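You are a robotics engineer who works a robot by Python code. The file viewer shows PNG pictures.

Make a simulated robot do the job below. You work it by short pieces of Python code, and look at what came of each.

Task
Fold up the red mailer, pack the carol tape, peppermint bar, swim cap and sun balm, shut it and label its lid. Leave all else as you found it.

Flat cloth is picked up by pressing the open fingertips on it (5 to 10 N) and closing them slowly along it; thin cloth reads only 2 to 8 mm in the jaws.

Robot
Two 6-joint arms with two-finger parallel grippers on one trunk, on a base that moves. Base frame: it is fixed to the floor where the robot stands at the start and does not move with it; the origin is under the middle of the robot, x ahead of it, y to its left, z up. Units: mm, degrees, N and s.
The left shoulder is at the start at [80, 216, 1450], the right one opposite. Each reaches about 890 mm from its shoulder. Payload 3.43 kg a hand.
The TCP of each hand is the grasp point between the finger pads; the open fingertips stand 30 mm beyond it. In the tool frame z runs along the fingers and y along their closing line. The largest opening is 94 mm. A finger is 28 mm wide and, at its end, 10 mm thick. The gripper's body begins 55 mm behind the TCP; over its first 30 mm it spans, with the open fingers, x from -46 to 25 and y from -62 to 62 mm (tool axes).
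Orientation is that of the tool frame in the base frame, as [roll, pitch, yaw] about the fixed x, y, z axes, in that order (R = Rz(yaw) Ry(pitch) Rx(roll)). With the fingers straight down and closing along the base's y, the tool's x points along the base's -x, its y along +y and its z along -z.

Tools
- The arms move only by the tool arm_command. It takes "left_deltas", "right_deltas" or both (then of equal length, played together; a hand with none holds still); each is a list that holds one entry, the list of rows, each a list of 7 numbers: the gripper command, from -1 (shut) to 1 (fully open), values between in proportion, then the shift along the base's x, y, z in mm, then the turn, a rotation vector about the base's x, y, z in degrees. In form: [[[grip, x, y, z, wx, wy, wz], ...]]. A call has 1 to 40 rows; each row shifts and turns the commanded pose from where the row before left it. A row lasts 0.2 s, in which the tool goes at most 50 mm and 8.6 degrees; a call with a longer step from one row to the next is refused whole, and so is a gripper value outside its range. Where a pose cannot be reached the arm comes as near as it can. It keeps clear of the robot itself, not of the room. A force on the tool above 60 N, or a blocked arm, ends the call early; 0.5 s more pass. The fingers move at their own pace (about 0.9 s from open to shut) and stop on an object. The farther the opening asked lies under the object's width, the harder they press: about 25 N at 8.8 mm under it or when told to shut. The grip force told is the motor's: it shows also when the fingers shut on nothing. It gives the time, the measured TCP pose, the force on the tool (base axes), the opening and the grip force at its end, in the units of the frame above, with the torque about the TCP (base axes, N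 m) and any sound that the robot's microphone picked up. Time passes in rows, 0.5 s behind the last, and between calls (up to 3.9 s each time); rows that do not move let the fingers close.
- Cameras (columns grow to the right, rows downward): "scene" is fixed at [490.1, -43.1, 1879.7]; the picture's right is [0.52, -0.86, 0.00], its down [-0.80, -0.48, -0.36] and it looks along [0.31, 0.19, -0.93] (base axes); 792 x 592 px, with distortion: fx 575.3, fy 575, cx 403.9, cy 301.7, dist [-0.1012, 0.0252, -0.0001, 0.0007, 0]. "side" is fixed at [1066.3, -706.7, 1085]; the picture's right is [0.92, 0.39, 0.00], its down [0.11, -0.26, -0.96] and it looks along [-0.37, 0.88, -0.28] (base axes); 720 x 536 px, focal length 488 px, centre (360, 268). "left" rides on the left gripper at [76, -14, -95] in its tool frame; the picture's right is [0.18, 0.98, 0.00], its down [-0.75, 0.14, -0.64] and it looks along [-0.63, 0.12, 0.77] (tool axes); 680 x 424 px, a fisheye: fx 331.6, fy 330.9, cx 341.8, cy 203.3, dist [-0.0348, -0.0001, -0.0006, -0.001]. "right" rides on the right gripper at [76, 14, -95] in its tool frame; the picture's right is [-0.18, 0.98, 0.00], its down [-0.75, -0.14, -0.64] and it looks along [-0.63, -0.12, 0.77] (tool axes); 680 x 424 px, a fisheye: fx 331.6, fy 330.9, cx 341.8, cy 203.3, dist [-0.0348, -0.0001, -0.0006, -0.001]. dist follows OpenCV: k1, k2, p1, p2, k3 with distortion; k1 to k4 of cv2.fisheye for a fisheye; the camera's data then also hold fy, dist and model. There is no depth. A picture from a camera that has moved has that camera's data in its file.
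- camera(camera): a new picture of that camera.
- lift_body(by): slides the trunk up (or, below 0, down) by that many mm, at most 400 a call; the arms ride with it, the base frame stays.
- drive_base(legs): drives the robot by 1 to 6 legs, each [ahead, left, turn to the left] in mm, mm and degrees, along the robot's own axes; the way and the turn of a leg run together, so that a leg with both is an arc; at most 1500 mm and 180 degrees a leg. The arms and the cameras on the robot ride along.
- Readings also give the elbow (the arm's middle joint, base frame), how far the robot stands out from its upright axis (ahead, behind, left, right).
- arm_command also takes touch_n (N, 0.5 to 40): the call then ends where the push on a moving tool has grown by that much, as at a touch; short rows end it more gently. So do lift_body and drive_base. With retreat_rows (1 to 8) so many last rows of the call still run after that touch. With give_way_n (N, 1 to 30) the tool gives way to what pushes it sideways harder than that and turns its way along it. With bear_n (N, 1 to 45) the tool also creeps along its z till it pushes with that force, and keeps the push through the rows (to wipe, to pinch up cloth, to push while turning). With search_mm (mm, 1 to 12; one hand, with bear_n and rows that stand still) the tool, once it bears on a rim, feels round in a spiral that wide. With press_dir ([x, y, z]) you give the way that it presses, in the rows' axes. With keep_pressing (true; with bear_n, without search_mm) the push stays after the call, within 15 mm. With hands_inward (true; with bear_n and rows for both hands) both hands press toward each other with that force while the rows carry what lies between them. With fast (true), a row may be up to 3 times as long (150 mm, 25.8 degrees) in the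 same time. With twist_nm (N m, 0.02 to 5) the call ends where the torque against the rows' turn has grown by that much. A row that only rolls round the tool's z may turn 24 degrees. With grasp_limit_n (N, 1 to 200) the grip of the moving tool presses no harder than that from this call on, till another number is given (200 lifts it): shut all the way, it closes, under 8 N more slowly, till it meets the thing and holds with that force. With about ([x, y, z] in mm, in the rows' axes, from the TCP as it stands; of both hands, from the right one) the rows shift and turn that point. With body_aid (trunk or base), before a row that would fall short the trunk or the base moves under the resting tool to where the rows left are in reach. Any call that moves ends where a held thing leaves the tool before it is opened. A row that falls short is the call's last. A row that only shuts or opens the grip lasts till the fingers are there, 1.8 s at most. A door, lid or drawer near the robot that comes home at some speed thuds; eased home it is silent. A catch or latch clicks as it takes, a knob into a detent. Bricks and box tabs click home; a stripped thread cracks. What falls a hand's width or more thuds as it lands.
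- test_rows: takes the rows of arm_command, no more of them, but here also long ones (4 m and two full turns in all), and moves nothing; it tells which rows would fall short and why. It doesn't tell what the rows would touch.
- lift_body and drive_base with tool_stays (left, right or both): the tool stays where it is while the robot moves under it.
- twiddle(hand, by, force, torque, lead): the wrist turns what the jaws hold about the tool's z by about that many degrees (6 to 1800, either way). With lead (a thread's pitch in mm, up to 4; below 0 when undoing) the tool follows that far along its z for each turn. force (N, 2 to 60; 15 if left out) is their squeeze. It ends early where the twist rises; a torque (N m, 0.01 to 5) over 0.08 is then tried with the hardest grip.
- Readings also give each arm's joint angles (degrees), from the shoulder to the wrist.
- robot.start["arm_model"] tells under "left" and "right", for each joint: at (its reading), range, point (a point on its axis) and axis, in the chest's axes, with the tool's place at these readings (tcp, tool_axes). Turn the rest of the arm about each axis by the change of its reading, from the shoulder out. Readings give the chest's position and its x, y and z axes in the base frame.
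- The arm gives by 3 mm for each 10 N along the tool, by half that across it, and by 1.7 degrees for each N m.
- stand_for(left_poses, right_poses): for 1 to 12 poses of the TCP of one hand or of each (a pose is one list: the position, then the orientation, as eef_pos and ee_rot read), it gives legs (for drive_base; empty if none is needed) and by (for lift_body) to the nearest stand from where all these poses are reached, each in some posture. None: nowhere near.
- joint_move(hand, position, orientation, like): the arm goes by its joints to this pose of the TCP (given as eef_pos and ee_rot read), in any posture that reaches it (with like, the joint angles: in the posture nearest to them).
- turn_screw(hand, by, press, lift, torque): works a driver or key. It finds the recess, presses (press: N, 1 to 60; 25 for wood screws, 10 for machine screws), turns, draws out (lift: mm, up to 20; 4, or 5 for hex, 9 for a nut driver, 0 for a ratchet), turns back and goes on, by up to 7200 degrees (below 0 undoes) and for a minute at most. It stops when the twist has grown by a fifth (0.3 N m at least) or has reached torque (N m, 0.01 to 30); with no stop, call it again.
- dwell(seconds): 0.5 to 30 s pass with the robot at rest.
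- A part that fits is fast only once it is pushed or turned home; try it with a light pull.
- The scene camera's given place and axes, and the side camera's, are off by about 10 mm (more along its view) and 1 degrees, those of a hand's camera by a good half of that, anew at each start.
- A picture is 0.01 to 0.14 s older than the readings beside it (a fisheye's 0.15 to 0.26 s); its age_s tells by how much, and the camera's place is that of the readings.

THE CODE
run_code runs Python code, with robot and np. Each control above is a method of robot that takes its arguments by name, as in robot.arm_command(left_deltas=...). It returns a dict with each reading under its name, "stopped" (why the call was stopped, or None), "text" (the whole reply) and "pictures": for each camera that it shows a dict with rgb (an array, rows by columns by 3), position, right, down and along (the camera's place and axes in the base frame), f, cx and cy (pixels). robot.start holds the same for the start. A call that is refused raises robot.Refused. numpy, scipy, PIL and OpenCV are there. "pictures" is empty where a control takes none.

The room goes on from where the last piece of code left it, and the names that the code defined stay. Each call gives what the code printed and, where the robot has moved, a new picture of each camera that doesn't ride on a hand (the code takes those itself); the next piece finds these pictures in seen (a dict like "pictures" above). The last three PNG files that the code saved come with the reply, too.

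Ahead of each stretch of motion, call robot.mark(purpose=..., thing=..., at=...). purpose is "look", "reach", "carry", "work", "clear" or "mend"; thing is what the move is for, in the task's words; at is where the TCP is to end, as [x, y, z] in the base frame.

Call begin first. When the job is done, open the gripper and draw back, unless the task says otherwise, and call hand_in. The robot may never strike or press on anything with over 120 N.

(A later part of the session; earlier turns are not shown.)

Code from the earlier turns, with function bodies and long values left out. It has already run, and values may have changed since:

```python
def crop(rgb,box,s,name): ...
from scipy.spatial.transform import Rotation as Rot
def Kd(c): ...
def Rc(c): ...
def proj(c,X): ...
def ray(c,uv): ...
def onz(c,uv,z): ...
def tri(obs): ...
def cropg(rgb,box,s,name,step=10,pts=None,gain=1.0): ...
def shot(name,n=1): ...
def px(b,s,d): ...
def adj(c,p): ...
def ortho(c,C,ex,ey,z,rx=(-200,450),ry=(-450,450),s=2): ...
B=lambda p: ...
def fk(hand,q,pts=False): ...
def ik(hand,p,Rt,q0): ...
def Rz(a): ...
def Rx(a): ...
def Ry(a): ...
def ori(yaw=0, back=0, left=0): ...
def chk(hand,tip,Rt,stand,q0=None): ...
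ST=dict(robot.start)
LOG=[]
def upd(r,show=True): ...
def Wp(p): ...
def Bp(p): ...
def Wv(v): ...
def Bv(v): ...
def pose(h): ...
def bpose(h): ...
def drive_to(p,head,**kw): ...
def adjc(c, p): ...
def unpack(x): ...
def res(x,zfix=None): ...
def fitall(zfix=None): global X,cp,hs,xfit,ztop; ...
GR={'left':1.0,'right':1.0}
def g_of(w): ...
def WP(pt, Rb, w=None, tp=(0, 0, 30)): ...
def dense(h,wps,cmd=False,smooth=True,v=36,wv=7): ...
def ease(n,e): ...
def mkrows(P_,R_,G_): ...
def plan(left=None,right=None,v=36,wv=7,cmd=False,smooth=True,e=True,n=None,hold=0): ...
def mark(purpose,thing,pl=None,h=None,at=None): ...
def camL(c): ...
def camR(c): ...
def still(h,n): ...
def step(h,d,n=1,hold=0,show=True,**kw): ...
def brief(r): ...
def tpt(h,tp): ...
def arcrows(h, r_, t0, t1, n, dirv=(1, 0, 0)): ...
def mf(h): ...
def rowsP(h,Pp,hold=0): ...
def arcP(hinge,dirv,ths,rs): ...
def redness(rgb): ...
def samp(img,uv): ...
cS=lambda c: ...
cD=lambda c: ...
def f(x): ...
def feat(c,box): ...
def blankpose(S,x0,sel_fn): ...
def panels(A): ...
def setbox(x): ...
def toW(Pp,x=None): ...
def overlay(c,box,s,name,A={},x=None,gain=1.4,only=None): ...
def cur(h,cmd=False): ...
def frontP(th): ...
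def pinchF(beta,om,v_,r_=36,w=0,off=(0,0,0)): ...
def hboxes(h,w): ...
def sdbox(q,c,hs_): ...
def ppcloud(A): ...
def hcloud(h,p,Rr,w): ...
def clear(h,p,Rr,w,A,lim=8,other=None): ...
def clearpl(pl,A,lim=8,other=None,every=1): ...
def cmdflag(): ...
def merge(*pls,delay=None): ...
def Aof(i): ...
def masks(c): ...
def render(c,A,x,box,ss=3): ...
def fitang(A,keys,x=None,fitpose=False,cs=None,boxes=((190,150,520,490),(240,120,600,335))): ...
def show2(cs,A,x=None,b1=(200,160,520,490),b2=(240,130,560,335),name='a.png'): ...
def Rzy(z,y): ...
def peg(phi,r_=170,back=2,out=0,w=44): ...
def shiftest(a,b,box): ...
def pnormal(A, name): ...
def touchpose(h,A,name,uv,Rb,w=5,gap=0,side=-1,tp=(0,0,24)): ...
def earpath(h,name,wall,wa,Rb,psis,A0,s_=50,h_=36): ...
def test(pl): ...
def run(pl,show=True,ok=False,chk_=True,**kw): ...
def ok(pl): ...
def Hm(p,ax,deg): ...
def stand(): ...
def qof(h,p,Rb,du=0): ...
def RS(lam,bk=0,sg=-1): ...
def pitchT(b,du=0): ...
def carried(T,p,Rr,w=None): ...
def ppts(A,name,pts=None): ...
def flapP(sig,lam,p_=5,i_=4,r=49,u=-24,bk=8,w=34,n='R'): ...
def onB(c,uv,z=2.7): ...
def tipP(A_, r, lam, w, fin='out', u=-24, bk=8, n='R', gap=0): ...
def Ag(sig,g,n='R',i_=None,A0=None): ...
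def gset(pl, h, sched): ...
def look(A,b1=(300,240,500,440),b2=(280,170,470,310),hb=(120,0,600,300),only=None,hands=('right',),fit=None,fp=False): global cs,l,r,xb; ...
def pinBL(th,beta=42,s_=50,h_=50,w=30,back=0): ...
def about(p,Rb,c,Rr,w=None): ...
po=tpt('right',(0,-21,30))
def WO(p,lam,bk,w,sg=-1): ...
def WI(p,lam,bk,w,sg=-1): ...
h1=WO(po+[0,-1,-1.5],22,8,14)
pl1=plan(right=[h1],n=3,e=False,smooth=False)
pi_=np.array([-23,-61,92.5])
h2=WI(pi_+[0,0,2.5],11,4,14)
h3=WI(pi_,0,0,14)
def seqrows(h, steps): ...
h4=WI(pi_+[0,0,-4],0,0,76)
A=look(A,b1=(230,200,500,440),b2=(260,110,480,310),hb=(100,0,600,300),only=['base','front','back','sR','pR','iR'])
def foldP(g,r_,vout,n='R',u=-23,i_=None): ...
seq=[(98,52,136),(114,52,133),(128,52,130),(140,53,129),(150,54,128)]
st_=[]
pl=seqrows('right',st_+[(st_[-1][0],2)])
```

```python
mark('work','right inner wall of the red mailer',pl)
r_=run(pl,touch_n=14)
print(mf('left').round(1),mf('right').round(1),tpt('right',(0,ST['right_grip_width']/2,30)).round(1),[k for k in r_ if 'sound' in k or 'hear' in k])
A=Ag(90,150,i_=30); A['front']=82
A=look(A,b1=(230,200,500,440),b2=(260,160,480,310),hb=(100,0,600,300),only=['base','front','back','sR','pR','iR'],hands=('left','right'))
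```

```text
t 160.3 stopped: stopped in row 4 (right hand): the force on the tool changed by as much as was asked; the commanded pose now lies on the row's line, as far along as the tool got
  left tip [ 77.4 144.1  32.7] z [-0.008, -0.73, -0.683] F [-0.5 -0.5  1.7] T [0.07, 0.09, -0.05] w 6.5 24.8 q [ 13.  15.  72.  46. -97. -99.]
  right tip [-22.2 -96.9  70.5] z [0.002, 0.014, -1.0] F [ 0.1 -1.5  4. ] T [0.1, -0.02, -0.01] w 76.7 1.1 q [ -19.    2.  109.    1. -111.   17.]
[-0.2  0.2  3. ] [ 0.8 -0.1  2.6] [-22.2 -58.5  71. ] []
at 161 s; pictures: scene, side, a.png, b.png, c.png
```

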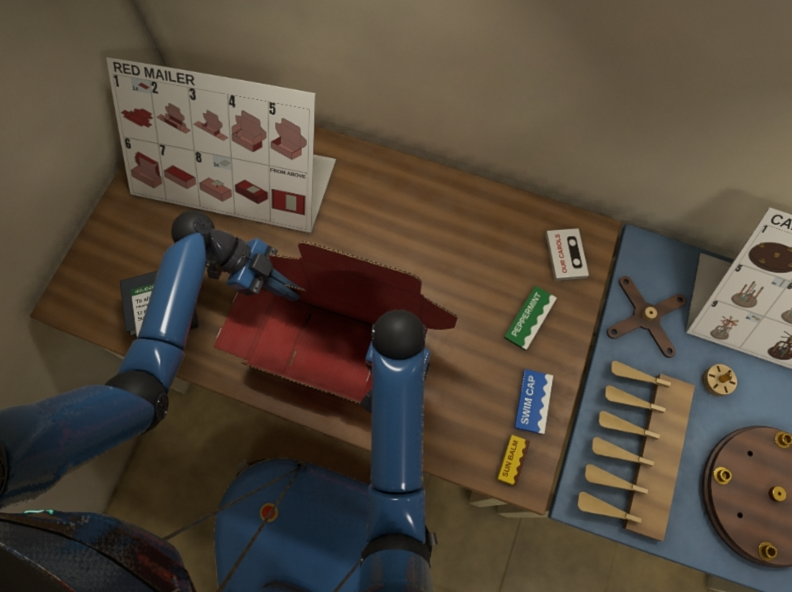

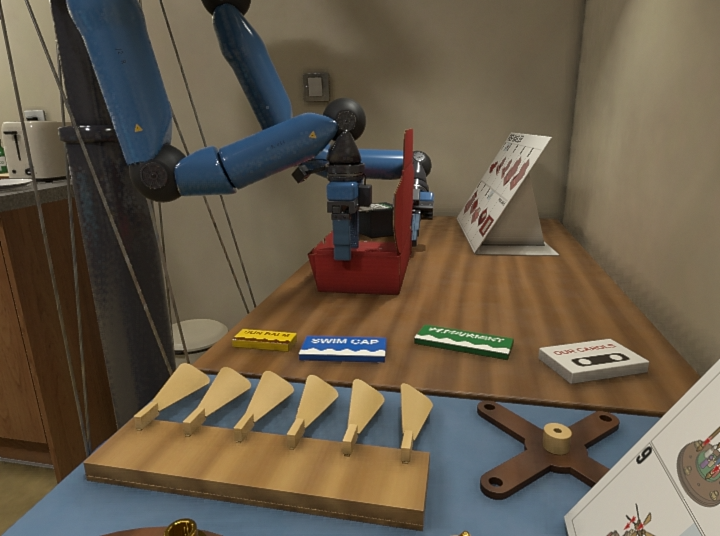

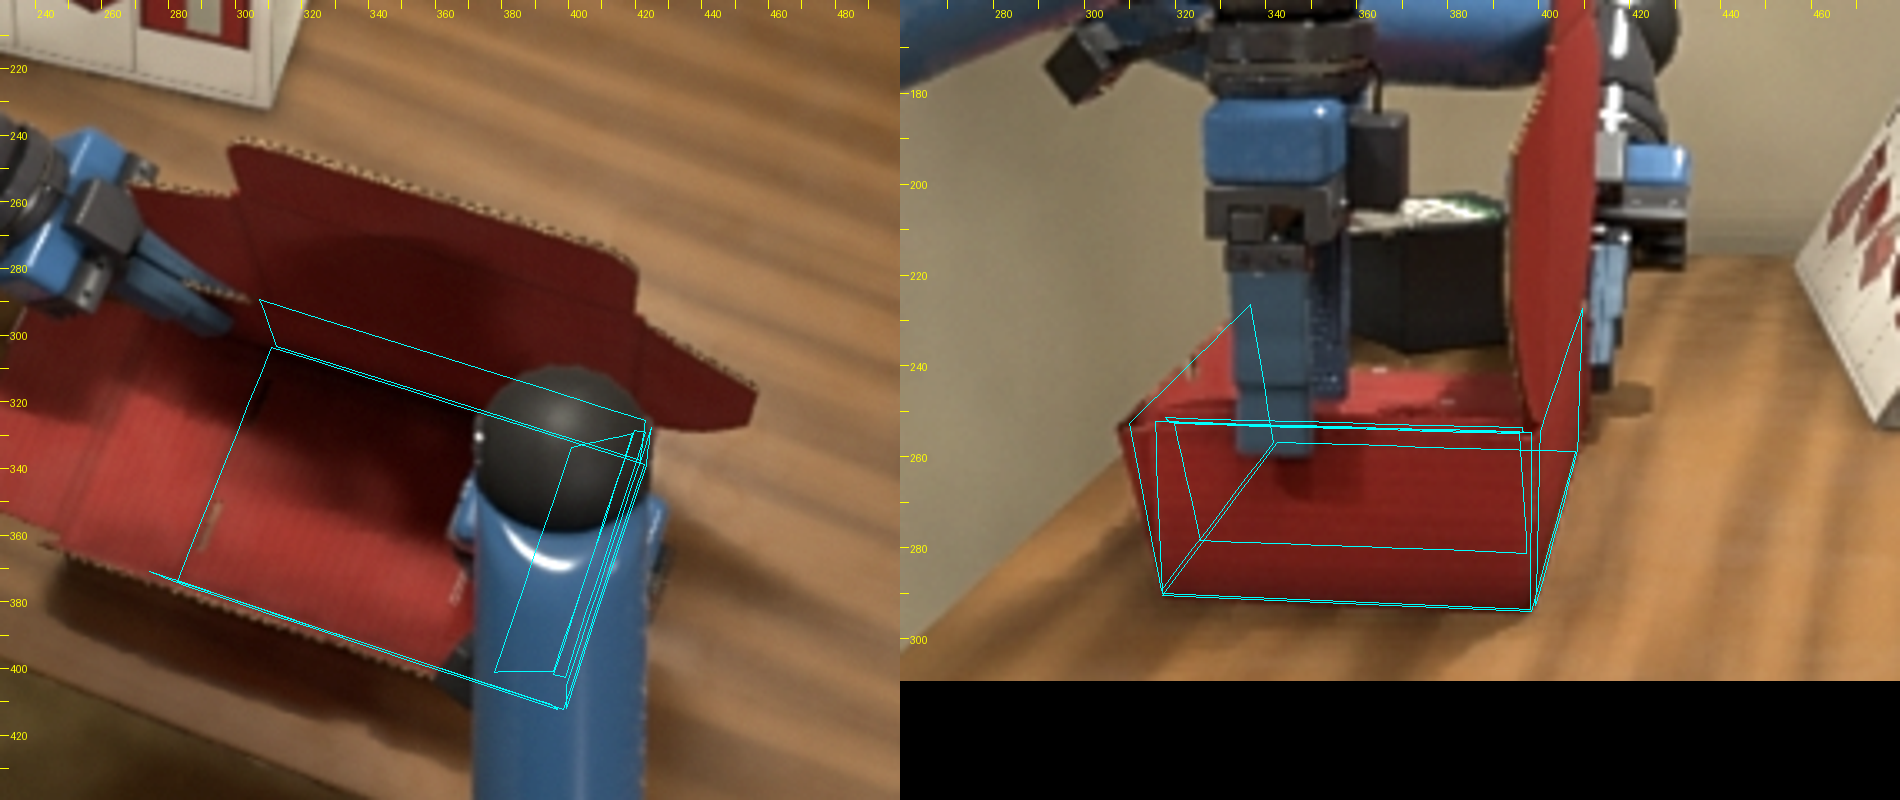

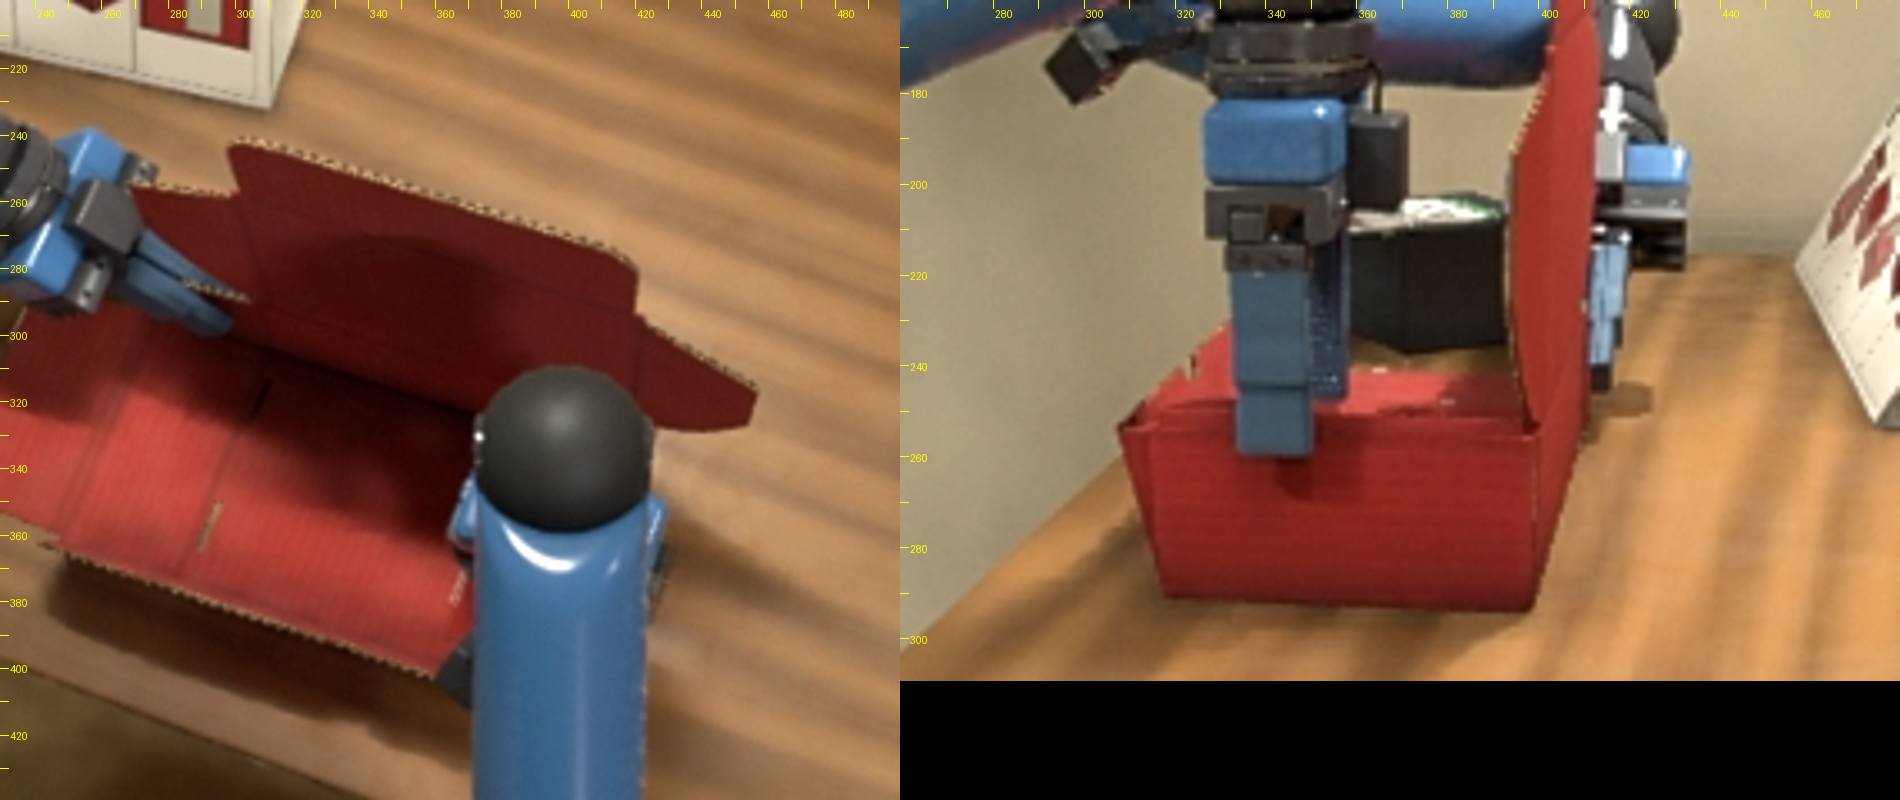

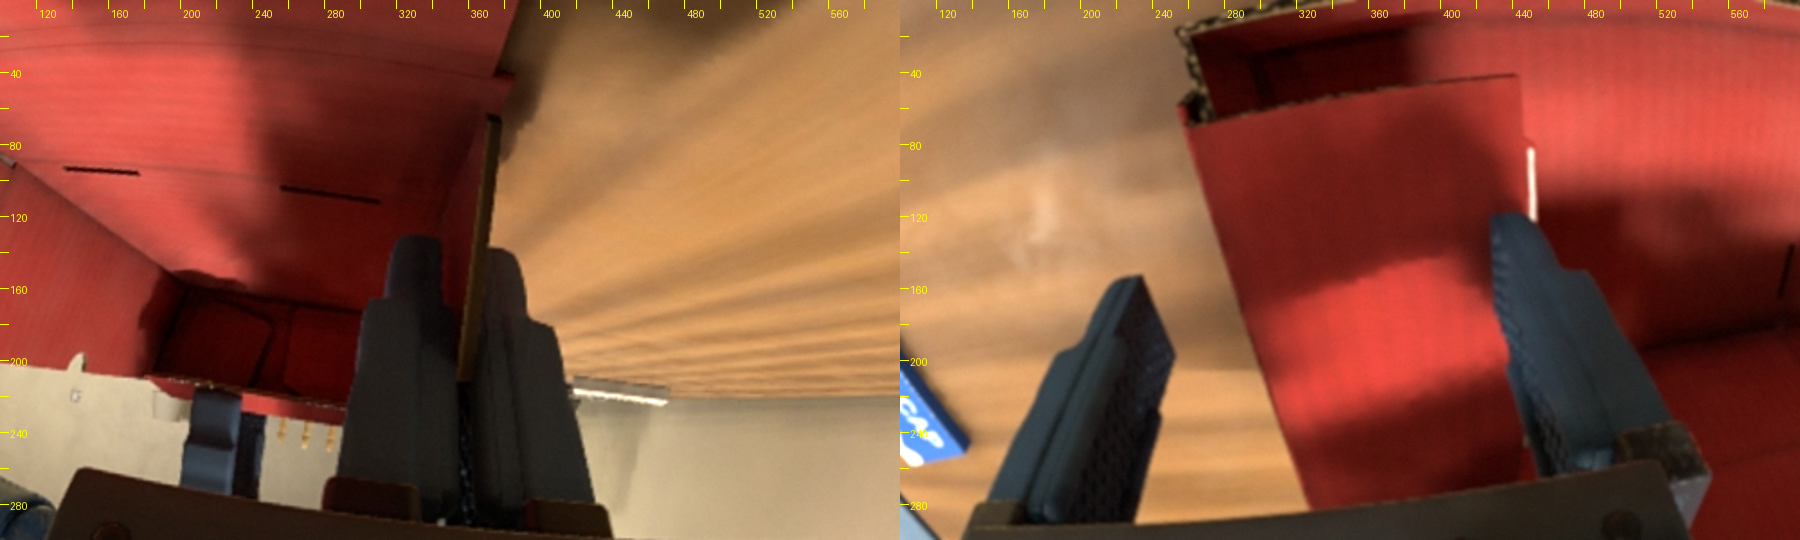

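```python
r=camR(shot('right',4)); l=camL(shot('left',4)); D_=cD(shot('side',4))
cropg(r['rgb'],(230,0,330,110),9,'a.png',gain=2.5)
cropg(l['rgb'],(160,140,310,245),8,'b.png',gain=3.5)
cropg(D_['rgb'],(300,230,415,300),12,'c.png',gain=2.2)
print(LOG[-1]['text'])
```

```text
t: 160.3
left_eef_pos: [731.0, 360.1, 832.7]
left_ee_rot: [-178.6, 46.9, 104.8]
left_ft_force: [-0.4, -0.6, 1.7]
left_wrist_torque: [0.05, 0.1, -0.05]
left_grip_width: 6.5
left_grip_force: 24.8
left_joint angles: [13.4, 14.9, 0.0, 72.1, 45.9, -97.0, -99.4]
left_elbow: [413.6, 372.8, 1024.7]
right_eef_pos: [695.5, 80.7, 880.0]
right_ee_rot: [179.2, 0.1, -166.4]
right_ft_force: [0.4, -1.4, 4.0]
right_wrist_torque: [0.1, 0.0, -0.01]
right_grip_width: 76.7
right_grip_force: 1.1
right_joint angles: [-18.6, 2.3, 0.0, 108.7, 0.8, -110.7, 17.2]
right_elbow: [430.1, -81.4, 1007.5]
right joints allow a turn about the tool's z of: [150.0, -190.0]
trunk travel left (down, up): [-699.0, 141.0]
robot x, y, heading: [263.7, 86.6, 11.9]
stands out: [562.0, 381.0, 377.0, 353.0]
chest position: [262.5, 89.2, 1366.5]
chest axes: [[0.9784, 0.2067, 0.0006], [-0.2067, 0.9784, 0.0], [-0.0006, -0.0001, 1.0]]
stopped in row 4 (right hand): the force on the tool changed by as much as was asked; the commanded pose now lies on the row's line, as far along as the tool got
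at 161 s; pictures: a.png, b.png, c.png
```

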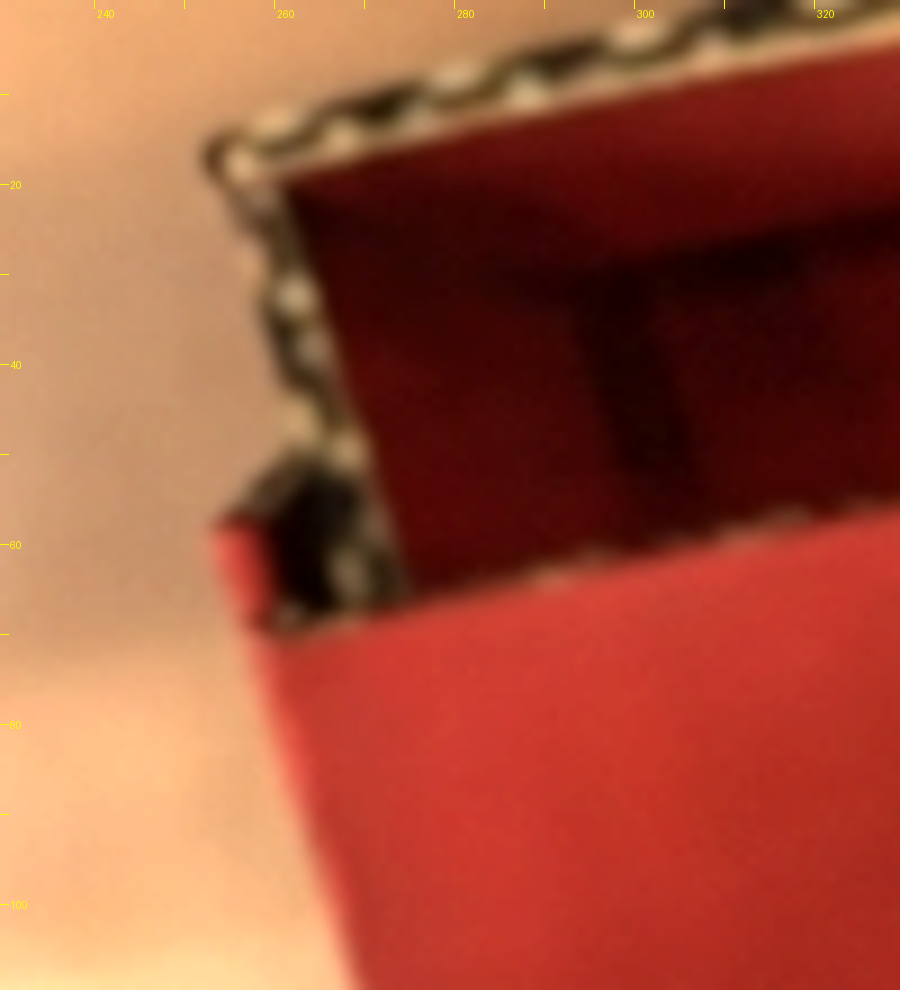

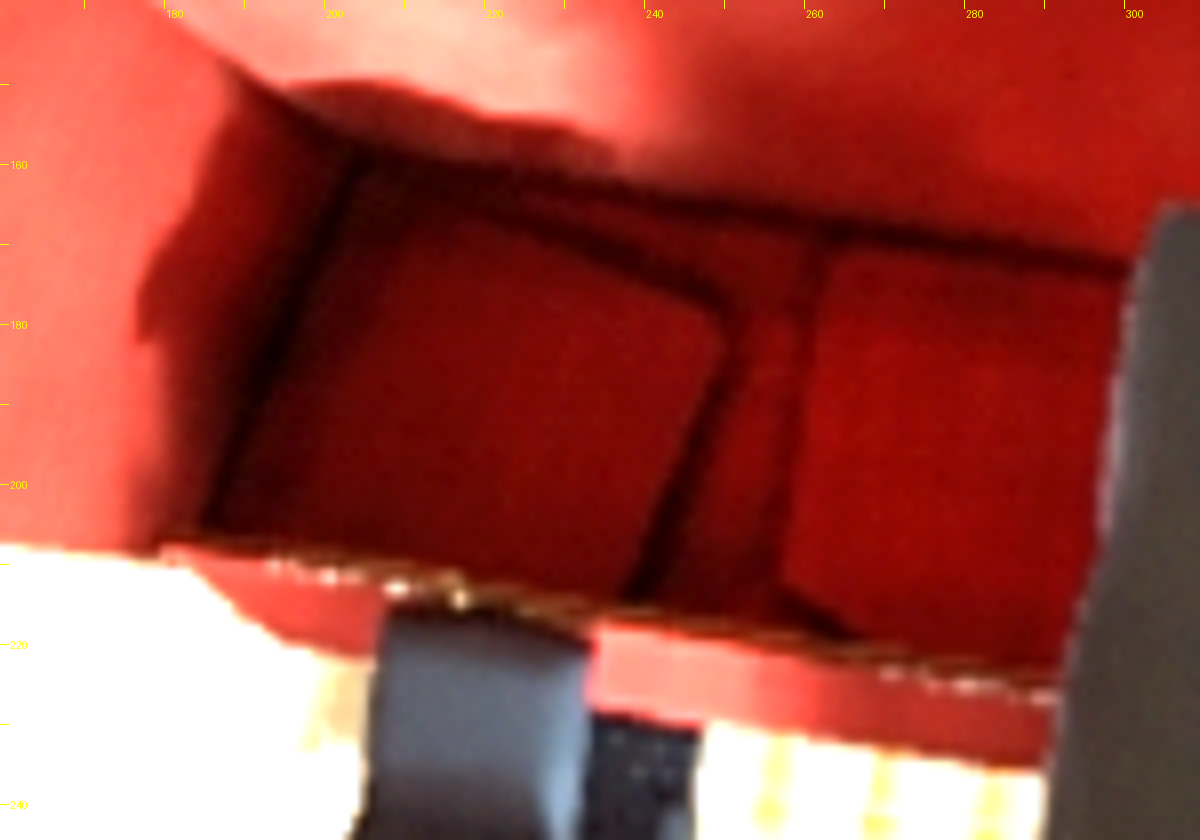

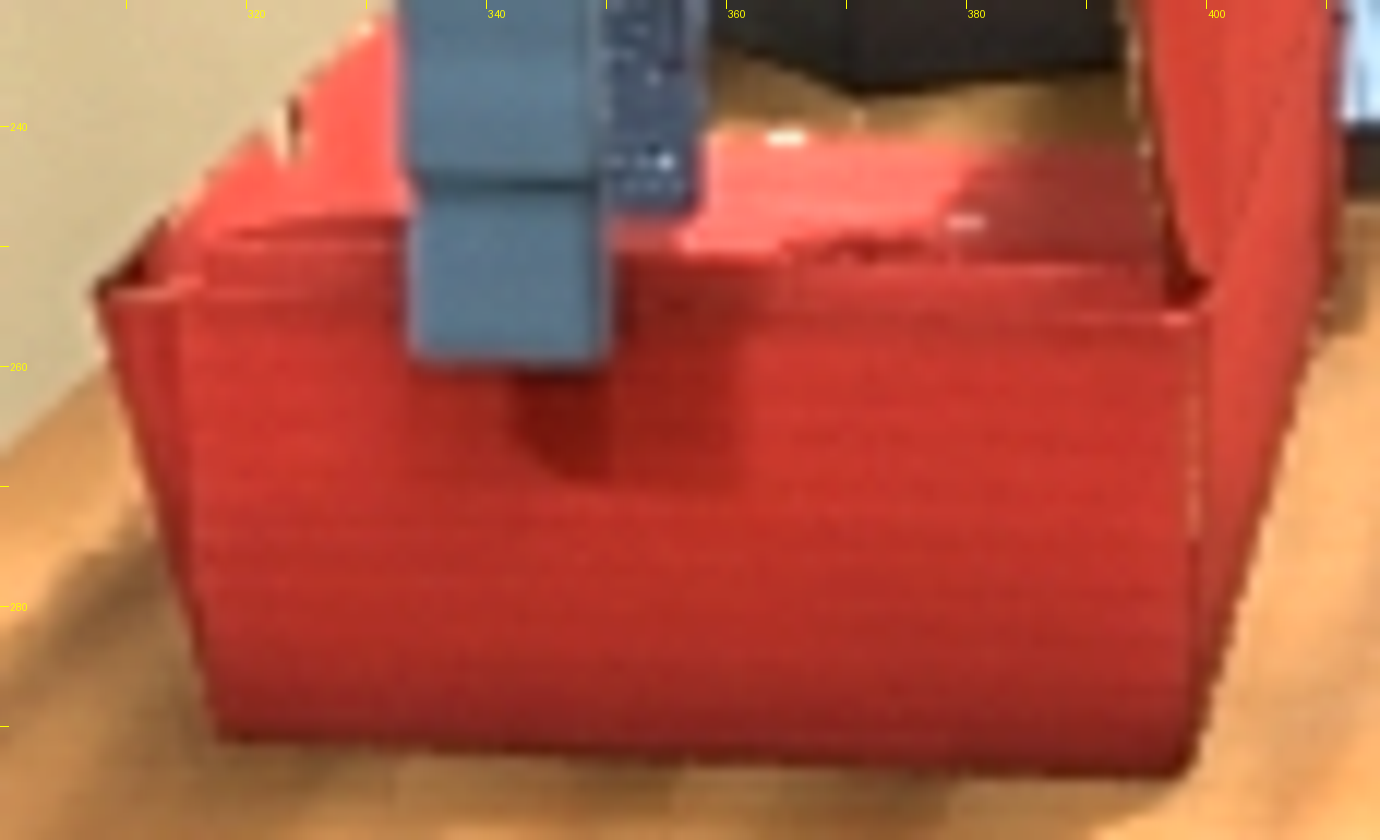

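```python
def pose2(I,O,roll=0):
    I=np.array(I,float);O=np.array(O,float); y=I-O; w=np.linalg.norm(y); y/=w; z=np.array([0,0,-1.]); z=z-(z@y)*y
    Rb=Rzy(z,y)@Ry(-roll); return WP((I+O)/2,Rb,w)
def poseA(I,al,w,zO,roll=0):
    a=np.radians(al); d=np.sqrt(w*w-(I[2]-zO)**2); return pose2(I,(I[0]-d*np.sin(a),I[1]-d*np.cos(a),zO),roll)
def corners(p):
    P_,Rb,w=p; return [(P_+Rb@[x,k*w/2,30]).round(1).tolist() for k in(1,-1) for x in(14,-14)]
A=Ag(89,97,i_=65); A.update(front=76,eFR=95)
S=[poseA((-22,-59,76),12,92,79),poseA((-23,-60,78),38,92,80),poseA((-24,-61,79),66,92,79),poseA((-24,-61,78),67,92,63)]
S5=pose2((-24,-61,77),(-86.5,-98,62))
for s_ in S+[S5]: print(corners(s_),round(s_[2]),qof('right',s_[0],s_[1]),clear('right',*s_,A,8))
pl=seqrows('right',[(S[0],2),(S[1],4),(S[2],4),(S[3],2)]); print(ok(pl))
```

```text
[[-35.7, -56.1, 76.0], [-8.3, -61.9, 76.0], [-54.8, -146.0, 79.0], [-27.4, -151.9, 79.0]] 92 (array([ -20.,    2.,  111.,   -2., -113.,   29.]), 0) [(-3, 'tip+', 'iR')]
[[-34.0, -51.4, 78.0], [-12.0, -68.6, 78.0], [-90.7, -123.9, 80.0], [-68.6, -141.1, 80.0]] 92 (array([ -21.,   -1.,  114.,   -1., -114.,   57.]), 0) [(-2, 'tip+', 'iR')]
[[-29.7, -48.2, 79.0], [-18.3, -73.8, 79.0], [-113.7, -85.6, 79.0], [-102.4, -111.2, 79.0]] 92 (array([ -24.,   -3.,  116.,    0., -113.,   89.]), 0) [(-1, 'tip+', 'iR')]
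[[-29.5, -48.1, 78.0], [-18.5, -73.9, 78.0], [-113.0, -83.6, 63.0], [-102.1, -109.4, 63.0]] 92 (array([ -24.,   -9.,  120.,    0., -102.,   90.]), 0) [(-2, 'tip+', 'iR'), (7, 'tip-', 'front')]
[[-31.1, -49.0, 77.0], [-16.9, -73.0, 77.0], [-93.6, -86.0, 62.0], [-79.4, -110.0, 62.0]] 74 (array([-22.,  -9., 119.,   2., -99.,  80.]), 0) [(-6, 'tip-', 'front'), (-3, 'tip+', 'iR'), (-1, 'tip-', 'eFR')]
True
at 161 s; pictures: scene, side
```

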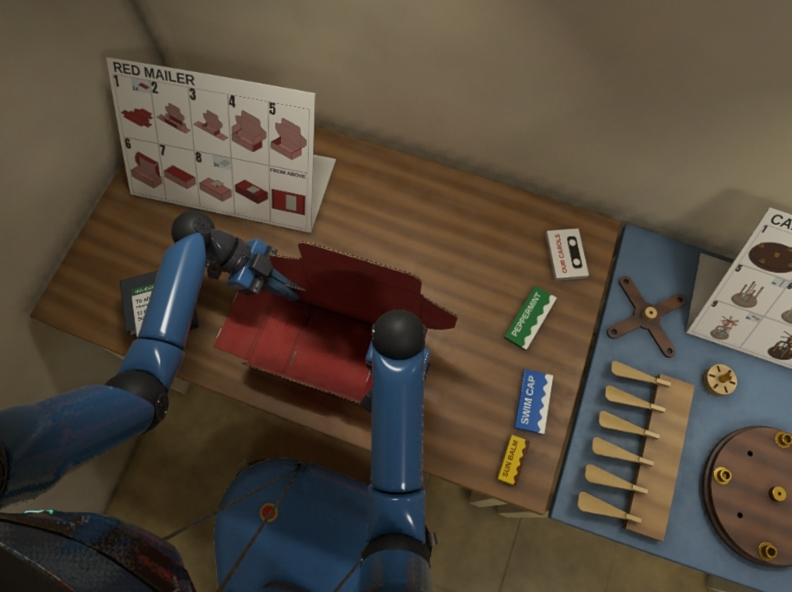

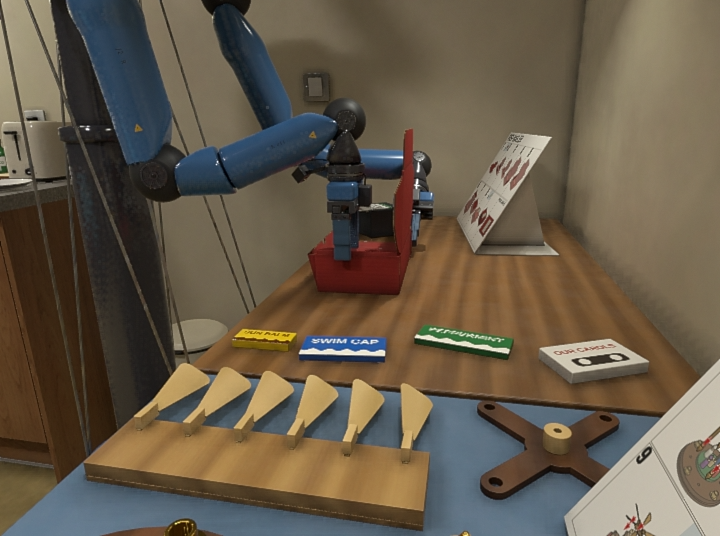

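```python
GR['right']=g_of(76.7)
pl=seqrows('right',[(S[0],2),(S[1],4),(S[2],4),(S[3],2),(S[3],2)])
mark('mend','front wall of the red mailer',pl)
run(pl)
print(mf('left').round(1),mf('right').round(1),corners((*bpose('right'),ST['right_grip_width'])))
A=look(A,b1=(230,200,500,440),b2=(260,160,480,310),hb=(100,0,600,300),only=['base','front','back','sR','pR','iR'],hands=('left','right'))
```

```text
t 163.7 stopped: None
  left tip [ 77.3 144.1  32.7] z [-0.008, -0.73, -0.683] F [-1.3 -2.   0.9] T [0.06, 0.05, -0.05] w 6.6 25.2 q [ 13.  15.  72.  46. -97. -99.]
  right tip [-67.4 -79.2  70.7] z [0.134, 0.058, -0.989] F [0.7 0.8 3.6] T [0.02, -0.21, 0.01] w 92.8 0.4 q [ -24.   -9.  120.    0. -103.   90.]
[-0.6 -1.1  0.6] [1.4 0.2 3.4] [[-30.5, -48.6, 77.5], [-19.7, -74.4, 77.5], [-115.2, -84.0, 64.0], [-104.4, -109.8, 63.9]]
at 164 s; pictures: scene, side, a.png, b.png, c.png
```

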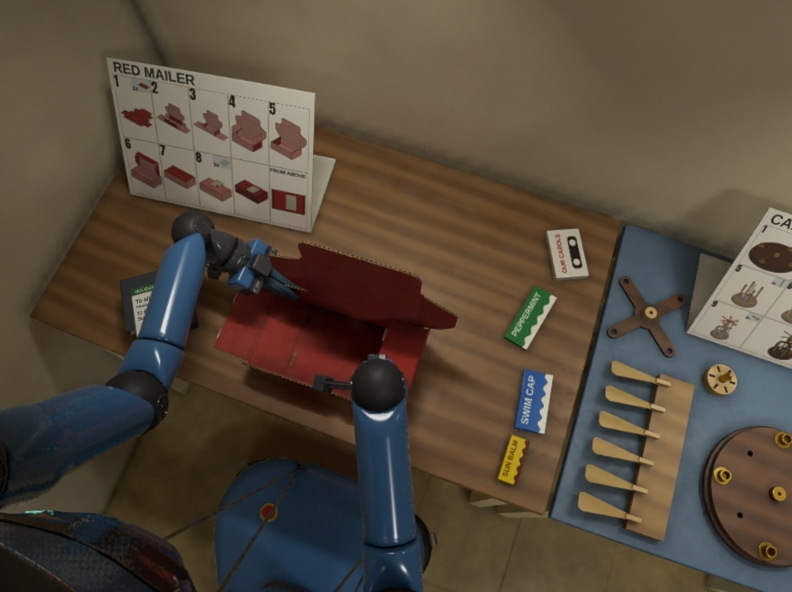

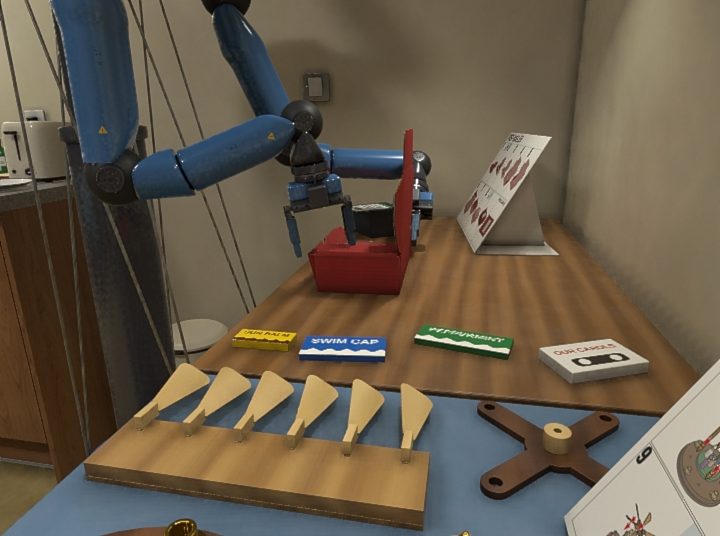

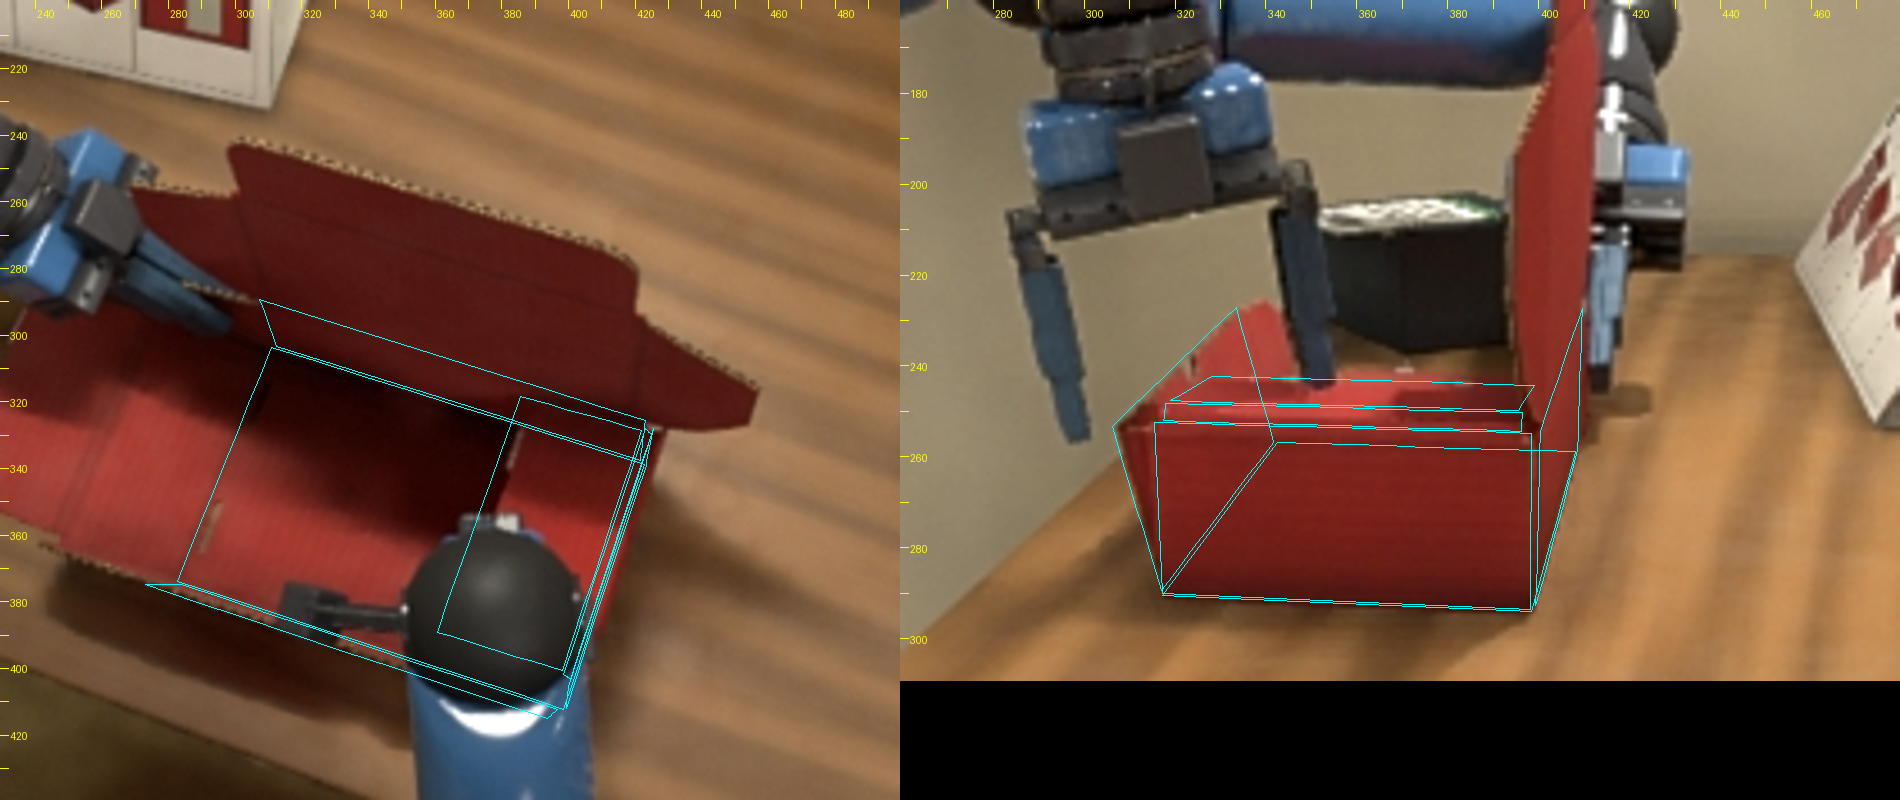

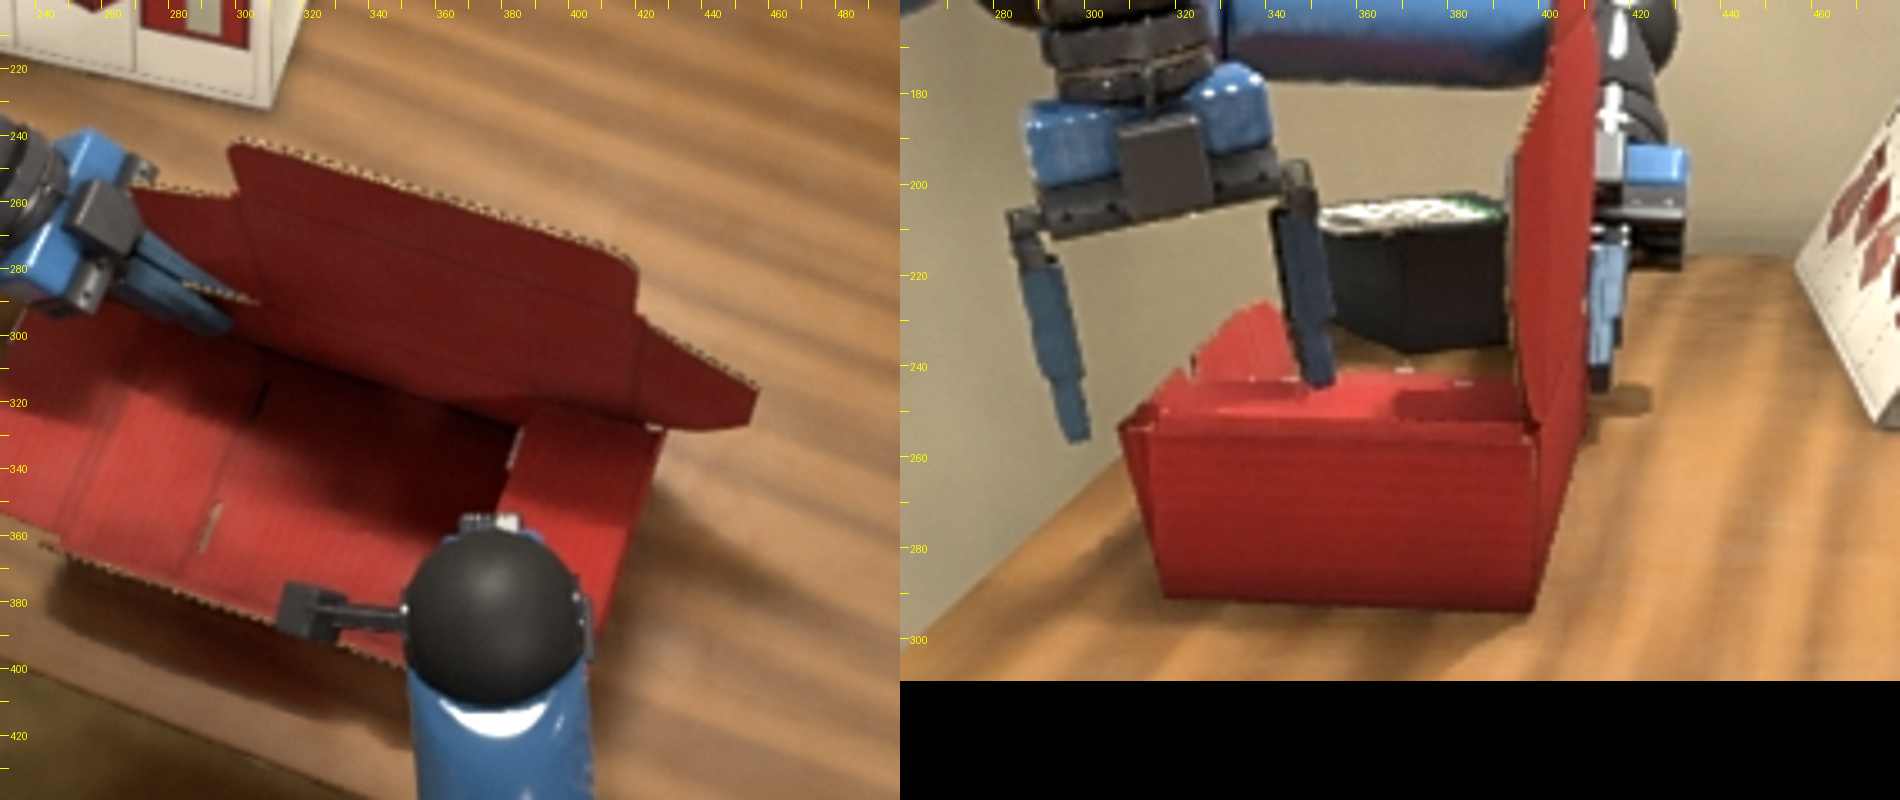

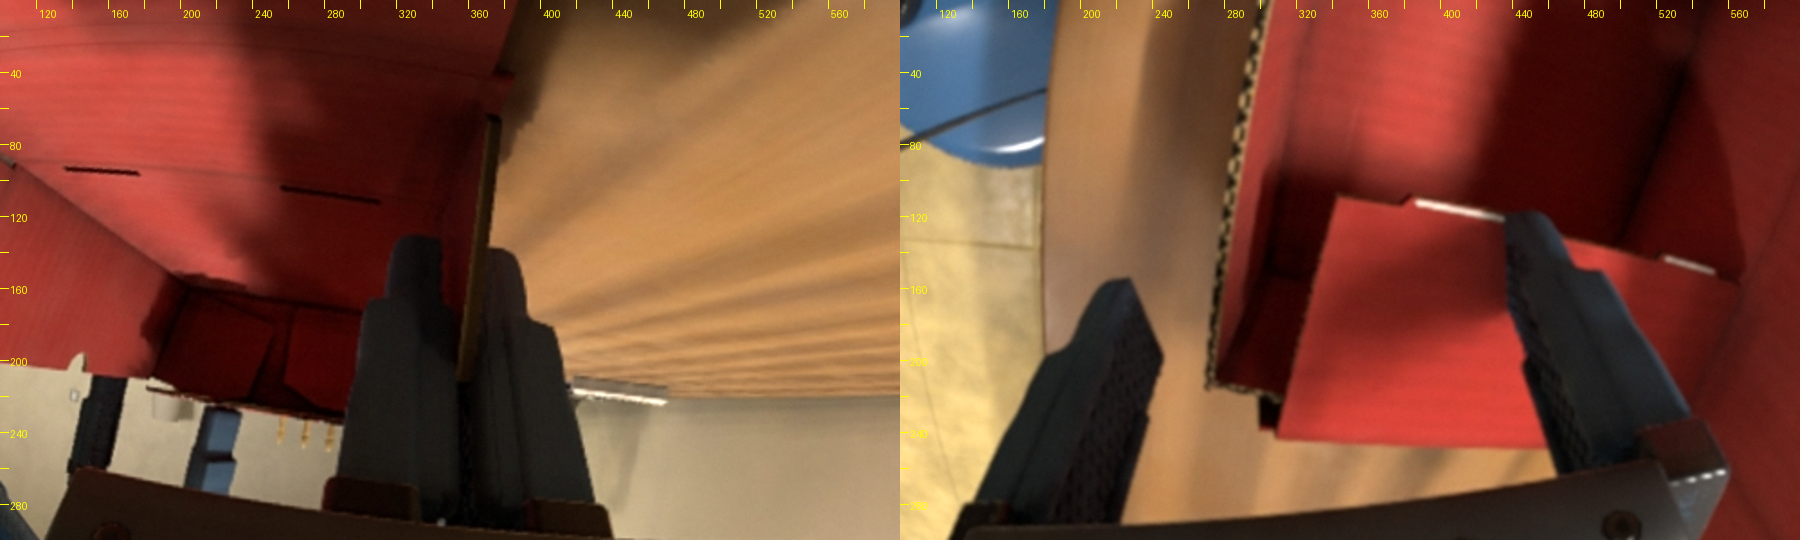

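```python
T1=poseA((-24.5,-64,77.5),55,92,64)
T2=pose2((-24.5,-66,77),(-85,-119.5,65))
T3=pose2((-25,-67.5,73),(-81.3,-117.5,61))
for s_ in(T1,T2,T3): print(corners(s_),round(s_[2],1))
pl=seqrows('right',[(T1,2),(T2,3),(T3,1),(T3,2)])
print([round((x[0]+1)*47,1) for x in pl['rows']['right']])
mark('mend','front wall of the red mailer',pl)
run(pl)
print(mf('left').round(1),mf('right').round(1),corners((*bpose('right'),ST['right_grip_width'])))
A=Ag(89,98,i_=60); A.update(front=88,eFR=90)
A=look(A,b1=(230,200,500,440),b2=(260,160,480,310),hb=(100,0,600,300),only=['base','front','back','sR','pR','iR'],hands=('left','right'))
```

```text
[[-32.5, -52.5, 77.5], [-16.5, -75.5, 77.5], [-107.1, -104.7, 64.0], [-91.0, -127.7, 64.0]] 92.0
[[-33.8, -55.5, 77.0], [-15.2, -76.5, 77.0], [-94.3, -109.0, 65.0], [-75.7, -130.0, 65.0]] 81.6
[[-34.3, -57.0, 73.0], [-15.7, -78.0, 73.0], [-90.6, -107.0, 61.0], [-72.0, -128.0, 61.0]] 76.2
[92.0, 92.0, 88.5, 85.1, 81.6, 76.2, 76.2, 76.2]
t 165.4 stopped: None
  left tip [ 77.4 143.8  34.1] z [-0.006, -0.731, -0.682] F [0.4 0.9 0.9] T [0.15, 0.02, 0.05] w 6.5 24.9 q [ 14.  15.  72.  46. -97. -99.]
  right tip [-52.7 -93.5  68.6] z [0.115, 0.101, -0.988] F [-0.8 -0.9  0.6] T [-0.01, -0.02, 0.03] w 76.2 0.7 q [ -19.   -7.  118.    4. -102.   67.]
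[ 0.9  1.2 -0.1] [-2.2 -1.5  2.5] [[-34.0, -58.0, 74.4], [-15.3, -78.9, 74.4], [-90.1, -108.2, 62.7], [-71.5, -129.1, 62.7]]
at 165 s; pictures: scene, side, a.png, b.png, c.png
```

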